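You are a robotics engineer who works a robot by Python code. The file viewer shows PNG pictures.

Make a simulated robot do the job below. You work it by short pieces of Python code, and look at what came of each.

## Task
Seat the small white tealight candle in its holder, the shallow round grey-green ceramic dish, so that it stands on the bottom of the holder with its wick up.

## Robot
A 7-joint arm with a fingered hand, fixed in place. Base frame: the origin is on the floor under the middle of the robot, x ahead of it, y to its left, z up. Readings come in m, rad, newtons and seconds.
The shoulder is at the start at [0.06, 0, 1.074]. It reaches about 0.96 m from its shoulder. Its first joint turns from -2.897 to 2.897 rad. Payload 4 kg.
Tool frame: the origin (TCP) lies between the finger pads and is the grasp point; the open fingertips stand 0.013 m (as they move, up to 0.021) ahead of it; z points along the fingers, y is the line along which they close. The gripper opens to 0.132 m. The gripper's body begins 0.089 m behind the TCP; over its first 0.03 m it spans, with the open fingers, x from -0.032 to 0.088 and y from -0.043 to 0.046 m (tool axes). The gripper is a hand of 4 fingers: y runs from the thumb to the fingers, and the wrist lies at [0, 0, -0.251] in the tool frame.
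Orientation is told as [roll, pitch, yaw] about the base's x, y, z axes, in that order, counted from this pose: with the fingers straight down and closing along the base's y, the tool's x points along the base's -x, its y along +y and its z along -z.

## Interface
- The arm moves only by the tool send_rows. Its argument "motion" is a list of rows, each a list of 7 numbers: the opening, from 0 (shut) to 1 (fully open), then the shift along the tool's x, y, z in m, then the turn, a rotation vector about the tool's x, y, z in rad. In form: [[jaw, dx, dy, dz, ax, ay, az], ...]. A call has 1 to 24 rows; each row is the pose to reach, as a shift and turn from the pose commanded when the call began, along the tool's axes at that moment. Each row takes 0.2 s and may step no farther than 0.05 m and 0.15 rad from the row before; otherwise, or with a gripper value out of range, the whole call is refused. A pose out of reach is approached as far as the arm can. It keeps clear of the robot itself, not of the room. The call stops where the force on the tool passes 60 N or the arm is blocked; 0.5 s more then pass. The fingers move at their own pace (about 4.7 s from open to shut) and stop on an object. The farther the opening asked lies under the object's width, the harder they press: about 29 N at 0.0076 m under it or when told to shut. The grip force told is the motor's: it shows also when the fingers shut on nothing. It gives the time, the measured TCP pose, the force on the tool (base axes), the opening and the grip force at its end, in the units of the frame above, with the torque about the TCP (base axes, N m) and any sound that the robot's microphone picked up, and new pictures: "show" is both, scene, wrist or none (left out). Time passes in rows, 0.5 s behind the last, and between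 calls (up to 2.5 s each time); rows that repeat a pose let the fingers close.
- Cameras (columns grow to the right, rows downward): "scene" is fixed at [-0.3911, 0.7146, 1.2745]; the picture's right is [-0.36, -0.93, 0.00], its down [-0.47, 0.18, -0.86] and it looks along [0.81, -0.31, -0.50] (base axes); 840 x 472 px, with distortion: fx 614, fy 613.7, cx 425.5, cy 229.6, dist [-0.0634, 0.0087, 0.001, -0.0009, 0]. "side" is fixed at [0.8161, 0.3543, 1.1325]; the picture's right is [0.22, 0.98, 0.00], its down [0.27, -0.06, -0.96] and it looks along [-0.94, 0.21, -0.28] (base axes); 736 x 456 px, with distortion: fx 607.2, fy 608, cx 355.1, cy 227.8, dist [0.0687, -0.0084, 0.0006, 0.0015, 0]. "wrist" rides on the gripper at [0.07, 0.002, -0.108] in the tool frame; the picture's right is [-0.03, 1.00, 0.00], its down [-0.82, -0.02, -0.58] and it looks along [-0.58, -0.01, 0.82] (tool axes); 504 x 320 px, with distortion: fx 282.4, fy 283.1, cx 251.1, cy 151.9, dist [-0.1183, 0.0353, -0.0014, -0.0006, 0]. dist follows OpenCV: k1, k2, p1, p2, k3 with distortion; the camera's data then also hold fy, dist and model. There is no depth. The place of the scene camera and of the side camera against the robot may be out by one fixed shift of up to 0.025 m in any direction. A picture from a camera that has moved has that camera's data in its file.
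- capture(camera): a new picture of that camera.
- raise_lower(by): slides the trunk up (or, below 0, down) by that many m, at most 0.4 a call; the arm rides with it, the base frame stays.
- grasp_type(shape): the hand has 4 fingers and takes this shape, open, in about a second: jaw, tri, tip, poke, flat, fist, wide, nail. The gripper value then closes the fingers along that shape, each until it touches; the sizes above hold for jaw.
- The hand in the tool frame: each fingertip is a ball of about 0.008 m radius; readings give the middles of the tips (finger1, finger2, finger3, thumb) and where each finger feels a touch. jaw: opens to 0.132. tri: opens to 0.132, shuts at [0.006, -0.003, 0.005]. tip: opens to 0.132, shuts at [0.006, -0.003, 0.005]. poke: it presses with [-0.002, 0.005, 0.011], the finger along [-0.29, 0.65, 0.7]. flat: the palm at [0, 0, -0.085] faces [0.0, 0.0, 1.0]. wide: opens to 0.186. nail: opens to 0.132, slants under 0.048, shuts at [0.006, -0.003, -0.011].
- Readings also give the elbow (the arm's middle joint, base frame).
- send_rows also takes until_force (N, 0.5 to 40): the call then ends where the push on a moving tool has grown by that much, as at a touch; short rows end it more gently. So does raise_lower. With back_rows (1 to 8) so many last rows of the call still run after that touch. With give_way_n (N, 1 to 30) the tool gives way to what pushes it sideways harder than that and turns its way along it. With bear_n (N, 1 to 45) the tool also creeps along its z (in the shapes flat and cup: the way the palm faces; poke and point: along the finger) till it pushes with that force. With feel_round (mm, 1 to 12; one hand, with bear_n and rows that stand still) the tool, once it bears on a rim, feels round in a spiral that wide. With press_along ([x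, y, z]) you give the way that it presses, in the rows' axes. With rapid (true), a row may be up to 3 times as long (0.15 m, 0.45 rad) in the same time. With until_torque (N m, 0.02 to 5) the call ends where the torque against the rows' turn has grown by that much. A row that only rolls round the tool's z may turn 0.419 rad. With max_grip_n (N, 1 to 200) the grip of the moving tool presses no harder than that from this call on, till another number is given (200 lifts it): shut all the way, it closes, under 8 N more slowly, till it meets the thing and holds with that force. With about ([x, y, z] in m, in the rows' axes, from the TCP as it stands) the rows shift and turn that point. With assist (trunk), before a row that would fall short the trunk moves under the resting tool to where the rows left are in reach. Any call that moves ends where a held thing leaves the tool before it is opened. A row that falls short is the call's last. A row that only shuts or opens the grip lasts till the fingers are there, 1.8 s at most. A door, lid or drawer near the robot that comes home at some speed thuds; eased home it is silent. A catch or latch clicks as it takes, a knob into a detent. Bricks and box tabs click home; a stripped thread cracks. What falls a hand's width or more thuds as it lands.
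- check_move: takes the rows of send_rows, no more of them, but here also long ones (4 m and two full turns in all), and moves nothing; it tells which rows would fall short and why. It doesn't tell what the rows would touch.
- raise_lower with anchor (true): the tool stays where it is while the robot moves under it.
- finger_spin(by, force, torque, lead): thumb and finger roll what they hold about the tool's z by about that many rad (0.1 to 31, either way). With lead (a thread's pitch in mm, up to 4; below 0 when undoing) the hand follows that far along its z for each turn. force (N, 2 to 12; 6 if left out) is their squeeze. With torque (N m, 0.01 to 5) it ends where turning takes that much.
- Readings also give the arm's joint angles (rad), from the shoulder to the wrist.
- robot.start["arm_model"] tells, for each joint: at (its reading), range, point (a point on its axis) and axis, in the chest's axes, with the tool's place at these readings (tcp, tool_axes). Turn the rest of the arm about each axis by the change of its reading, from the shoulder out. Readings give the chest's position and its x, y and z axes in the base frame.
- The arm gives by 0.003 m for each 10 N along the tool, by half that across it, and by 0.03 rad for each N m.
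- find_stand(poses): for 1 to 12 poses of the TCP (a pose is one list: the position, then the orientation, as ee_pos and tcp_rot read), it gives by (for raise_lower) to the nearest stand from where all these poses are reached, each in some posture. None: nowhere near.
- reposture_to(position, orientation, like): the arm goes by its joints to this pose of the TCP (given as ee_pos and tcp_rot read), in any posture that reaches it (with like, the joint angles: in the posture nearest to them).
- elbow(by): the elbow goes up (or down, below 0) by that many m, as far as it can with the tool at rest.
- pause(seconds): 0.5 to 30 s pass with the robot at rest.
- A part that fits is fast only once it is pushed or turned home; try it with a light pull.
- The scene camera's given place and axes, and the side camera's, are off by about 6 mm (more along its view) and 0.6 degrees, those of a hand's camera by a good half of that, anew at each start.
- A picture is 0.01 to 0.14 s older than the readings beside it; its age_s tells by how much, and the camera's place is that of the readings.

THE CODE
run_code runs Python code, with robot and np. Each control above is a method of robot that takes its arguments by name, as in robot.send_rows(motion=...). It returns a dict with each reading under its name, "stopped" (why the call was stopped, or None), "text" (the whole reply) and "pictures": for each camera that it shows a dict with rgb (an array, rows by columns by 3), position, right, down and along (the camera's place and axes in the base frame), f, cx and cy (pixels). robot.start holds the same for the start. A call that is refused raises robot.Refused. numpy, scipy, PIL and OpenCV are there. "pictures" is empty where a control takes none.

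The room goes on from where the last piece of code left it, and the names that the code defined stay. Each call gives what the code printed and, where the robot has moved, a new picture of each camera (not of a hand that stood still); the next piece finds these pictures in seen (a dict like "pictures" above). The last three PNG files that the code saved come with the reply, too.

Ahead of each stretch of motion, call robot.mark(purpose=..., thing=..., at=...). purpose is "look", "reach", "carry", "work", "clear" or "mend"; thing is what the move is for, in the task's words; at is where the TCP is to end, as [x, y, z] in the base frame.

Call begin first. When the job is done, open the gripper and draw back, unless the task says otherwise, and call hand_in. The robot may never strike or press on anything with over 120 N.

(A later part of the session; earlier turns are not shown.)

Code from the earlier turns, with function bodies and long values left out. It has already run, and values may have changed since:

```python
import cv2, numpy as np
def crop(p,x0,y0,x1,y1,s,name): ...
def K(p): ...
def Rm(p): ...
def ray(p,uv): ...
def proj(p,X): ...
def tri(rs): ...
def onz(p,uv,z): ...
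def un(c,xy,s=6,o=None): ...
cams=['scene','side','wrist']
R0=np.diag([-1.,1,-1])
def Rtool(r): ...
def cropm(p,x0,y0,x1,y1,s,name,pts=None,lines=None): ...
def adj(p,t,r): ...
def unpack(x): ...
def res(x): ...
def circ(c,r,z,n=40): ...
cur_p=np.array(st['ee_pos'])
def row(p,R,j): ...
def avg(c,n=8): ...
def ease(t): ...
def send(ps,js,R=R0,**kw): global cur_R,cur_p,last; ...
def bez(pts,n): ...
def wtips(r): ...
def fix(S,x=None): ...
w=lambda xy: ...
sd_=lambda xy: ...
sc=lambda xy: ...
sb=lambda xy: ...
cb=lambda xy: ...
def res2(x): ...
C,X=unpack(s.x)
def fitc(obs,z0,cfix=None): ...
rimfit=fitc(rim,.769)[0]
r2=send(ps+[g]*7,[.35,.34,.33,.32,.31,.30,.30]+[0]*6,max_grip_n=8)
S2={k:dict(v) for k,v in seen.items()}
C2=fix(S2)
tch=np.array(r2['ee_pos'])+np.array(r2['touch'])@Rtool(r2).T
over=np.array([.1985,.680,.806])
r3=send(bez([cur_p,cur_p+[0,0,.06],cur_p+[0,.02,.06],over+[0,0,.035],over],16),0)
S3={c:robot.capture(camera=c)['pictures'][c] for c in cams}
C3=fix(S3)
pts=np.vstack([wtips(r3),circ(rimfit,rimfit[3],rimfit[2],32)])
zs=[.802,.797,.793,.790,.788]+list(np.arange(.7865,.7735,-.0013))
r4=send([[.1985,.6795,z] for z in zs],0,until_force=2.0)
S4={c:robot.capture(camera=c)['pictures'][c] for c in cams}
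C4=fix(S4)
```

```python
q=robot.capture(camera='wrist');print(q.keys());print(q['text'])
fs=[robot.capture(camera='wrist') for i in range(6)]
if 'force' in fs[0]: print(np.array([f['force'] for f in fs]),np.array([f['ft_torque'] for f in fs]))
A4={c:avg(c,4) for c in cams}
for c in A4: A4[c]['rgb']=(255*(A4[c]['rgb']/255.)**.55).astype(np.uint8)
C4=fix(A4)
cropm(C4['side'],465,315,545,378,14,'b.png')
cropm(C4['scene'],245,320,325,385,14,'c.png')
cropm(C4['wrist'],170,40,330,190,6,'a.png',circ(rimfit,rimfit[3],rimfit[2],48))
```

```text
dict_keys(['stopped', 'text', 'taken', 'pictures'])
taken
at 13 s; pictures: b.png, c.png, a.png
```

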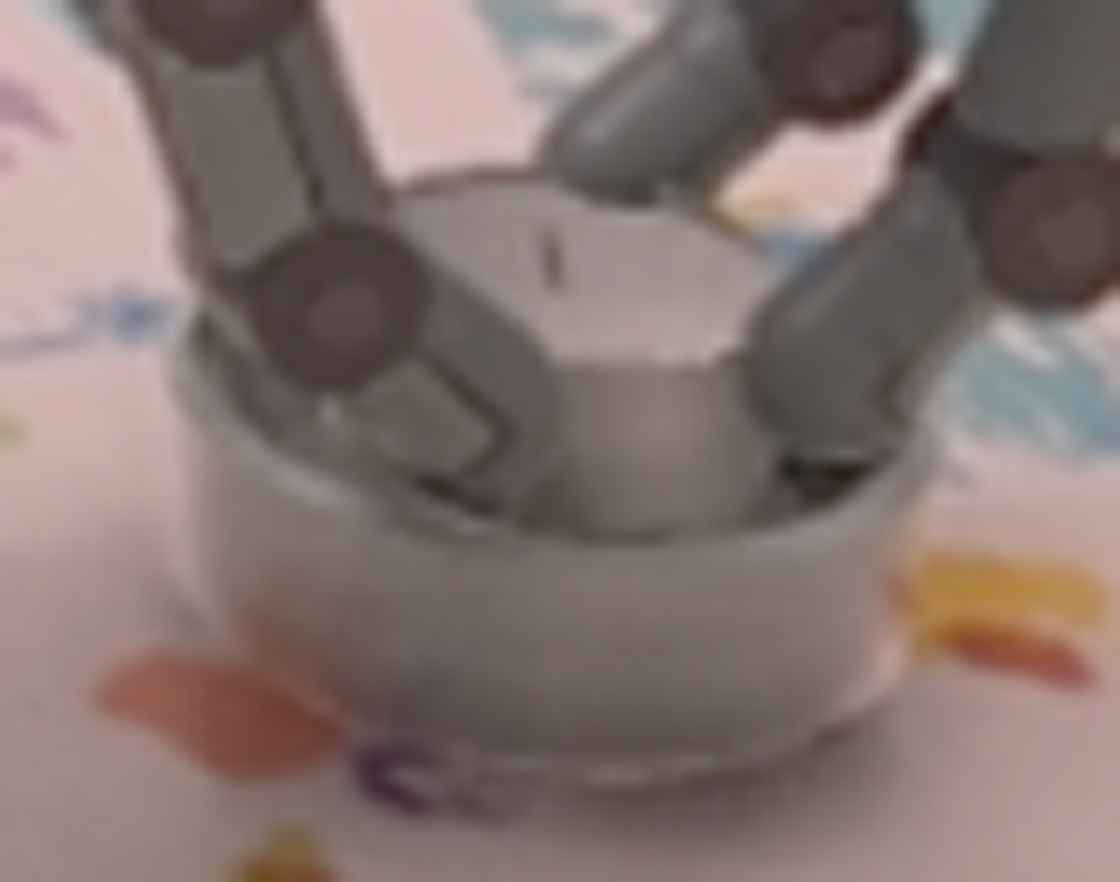

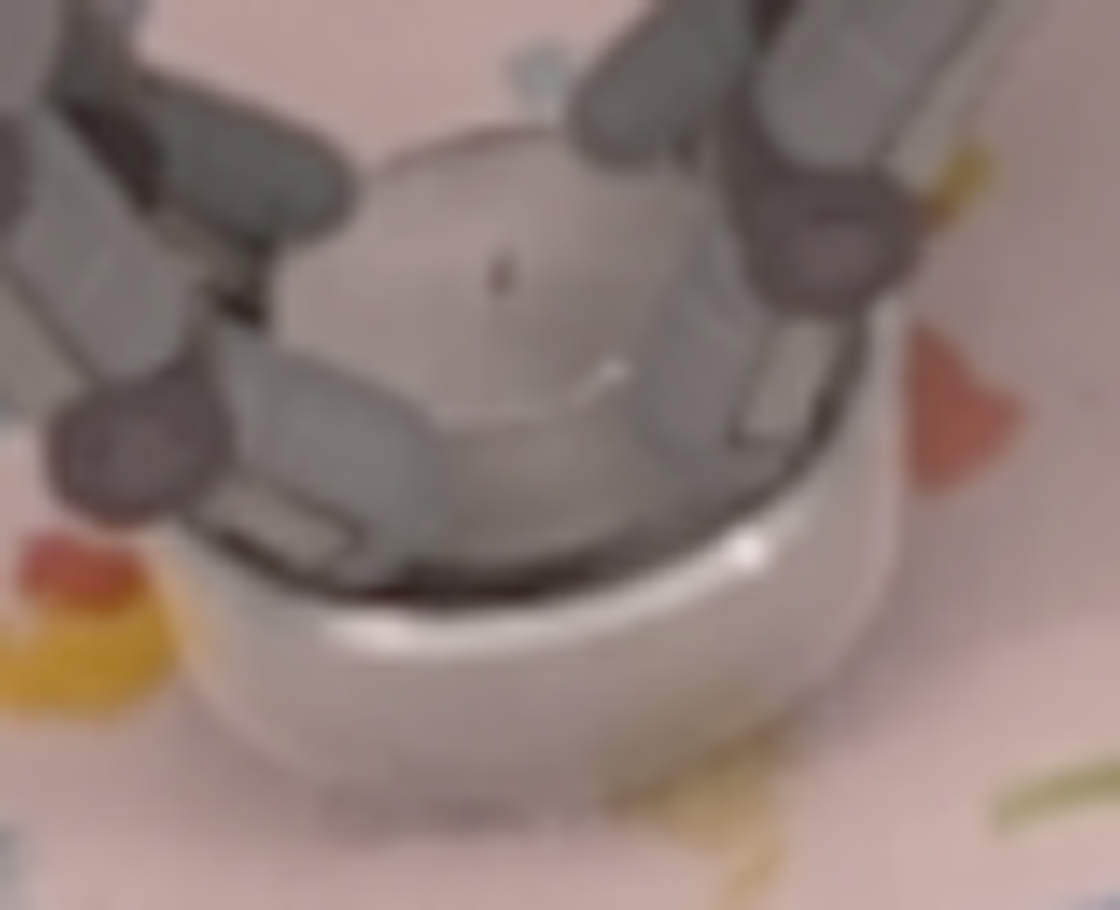

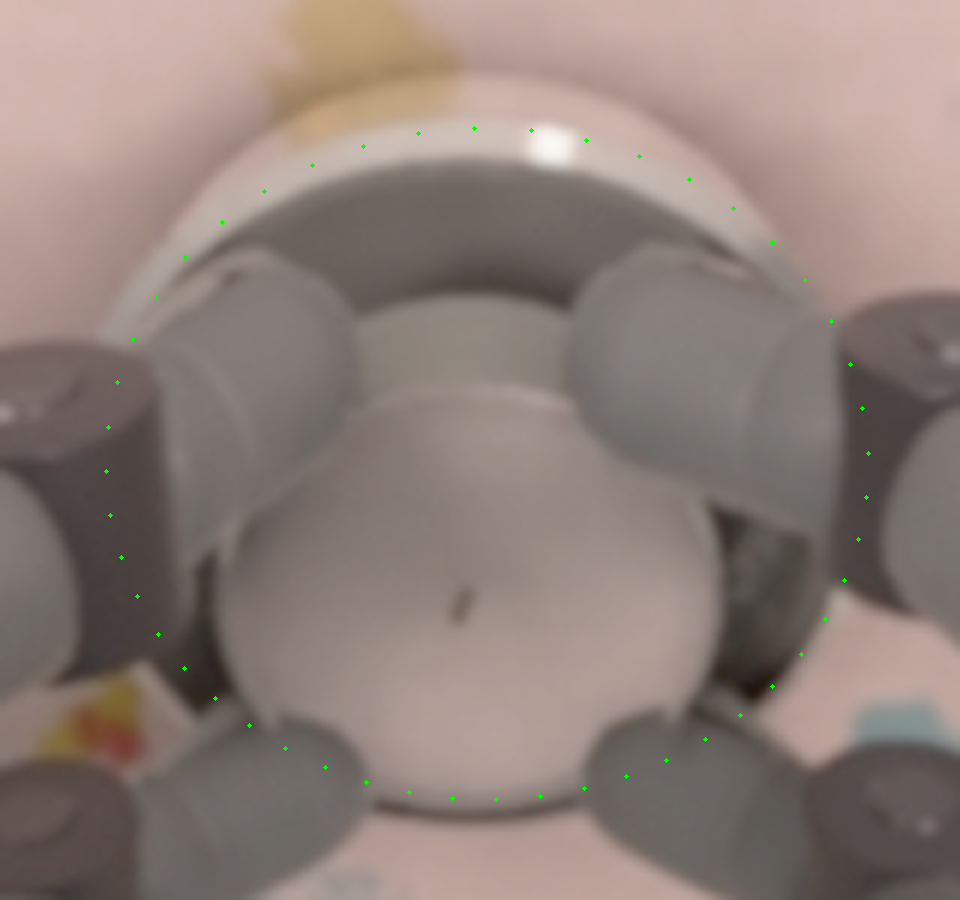

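```python
cur_p=np.array([.1985,.6795,.786]);cur_R=R0
end=np.array([.197,.635,.895])
robot.mark(purpose='clear',thing='small white tealight candle',at=end.tolist())
p0=cur_p.copy()
rel=[p0+[0,0,d] for d in (.0002,.0005,.0009,.0013,.0017,.0021,.0026,.003)]
js=[.10,.135,.165,.195,.225,.255,.285,.31]
up=bez([rel[-1],rel[-1]+[0,0,.07],end],10)
r5=send(rel+up,js+list(np.linspace(.34,.6,10)))
S5={c:avg(c,3) for c in cams};C5=fix(S5)
cropm(C5['side'],465,315,545,378,14,'b.png',circ(rimfit,rimfit[3],rimfit[2],24))
cropm(C5['scene'],245,320,325,385,14,'c.png',circ(rimfit,rimfit[3],rimfit[2],24))
cropm(C5['wrist'],240,0,380,110,7,'a.png')
```

```text
time_s: 18.1
ee_pos: [0.1967, 0.6355, 0.8956]
tcp_rot: [0.003, 0.0, 0.001]
force: [0.0, -1.0, 0.8]
ft_torque: [-0.02, 0.01, -0.03]
gripper_width: 0.0779
finger_force: 0.1
shape: jaw
fingertips: [[0.0184, 0.0471, 0.005], [-0.0175, 0.0465, 0.0055], [-0.0182, -0.0467, 0.0061], [0.0183, -0.0472, 0.0043]]
joint angles: [-1.347, 1.0, 0.023, 0.976, -0.021, 1.166, -0.202]
elbow: [0.1332, 0.323, 1.2428]
joints allow a turn about the tool's z of: [3.491, -3.142]
trunk travel left (down, up): [-0.519, 0.071]
chest position: [-0.0007, 0.0002, 1.0745]
chest axes: [[1.0, 0.0, -0.0001], [0.0, 1.0, -0.0001], [0.0001, 0.0001, 1.0]]
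at 18 s; pictures: scene, wrist, side, b.png, c.png, a.png
```

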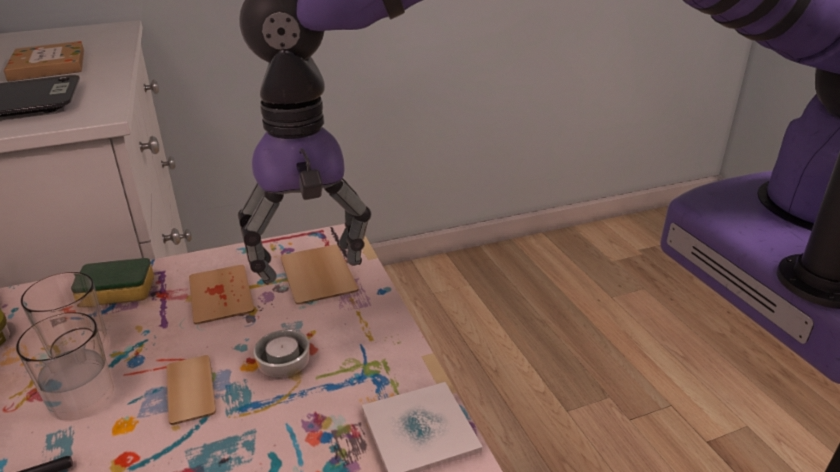

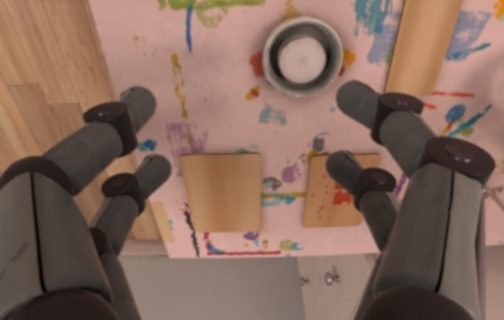

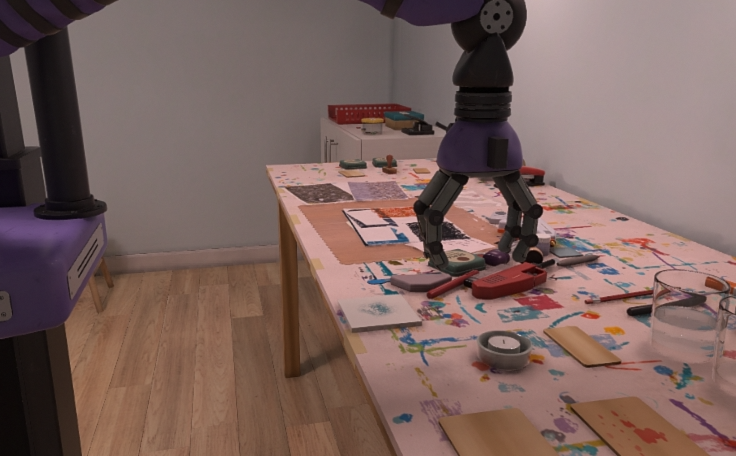

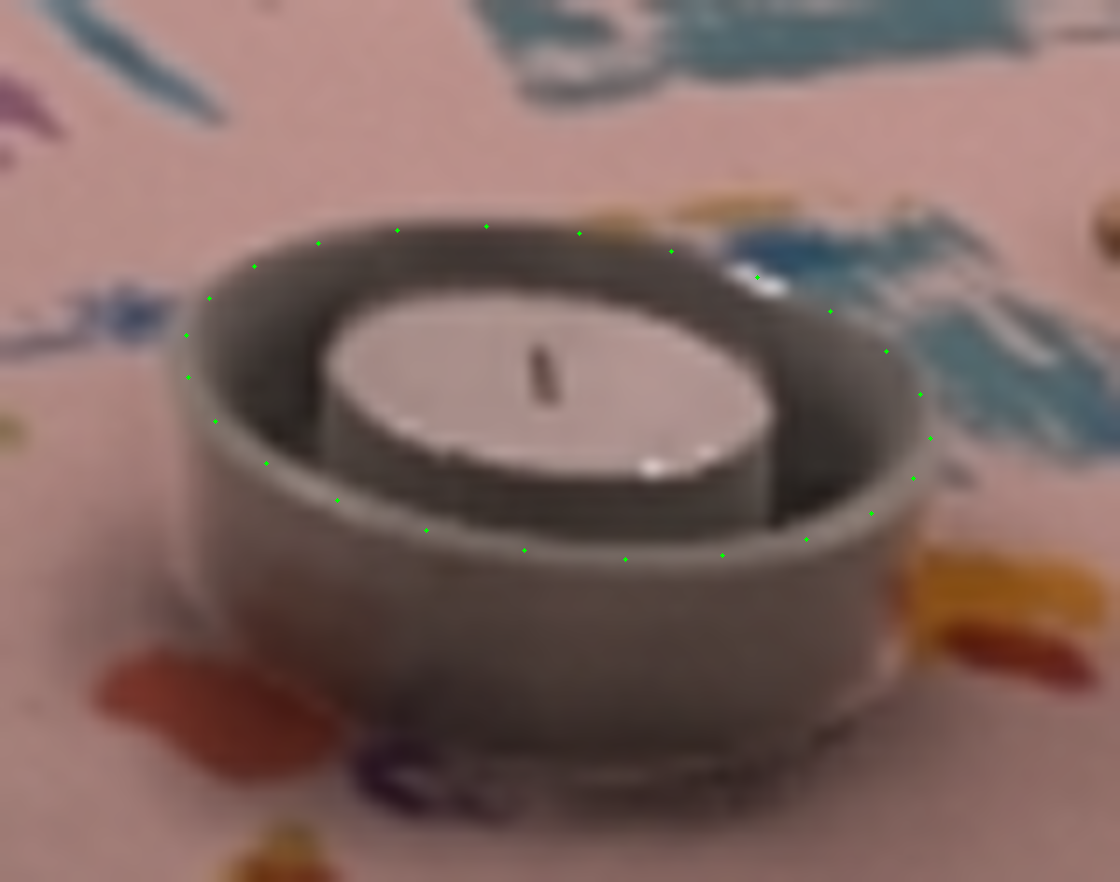

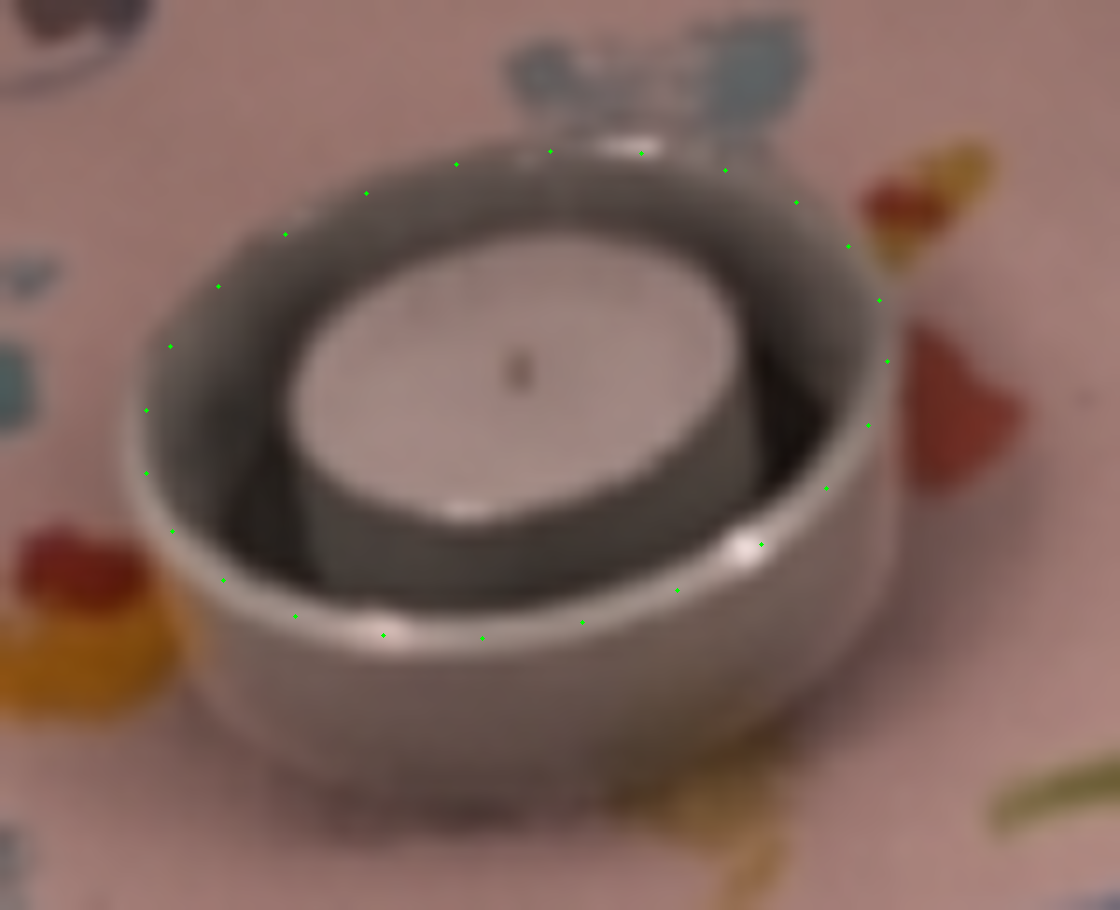

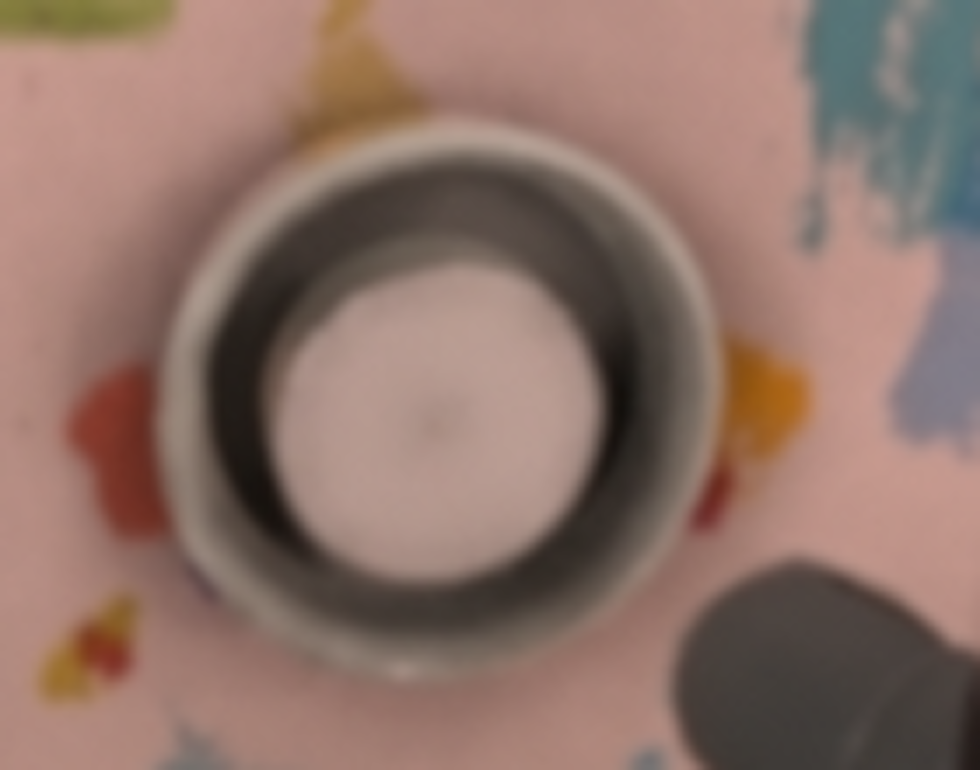

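Request:
hand_in()

```text
Handed in.
```

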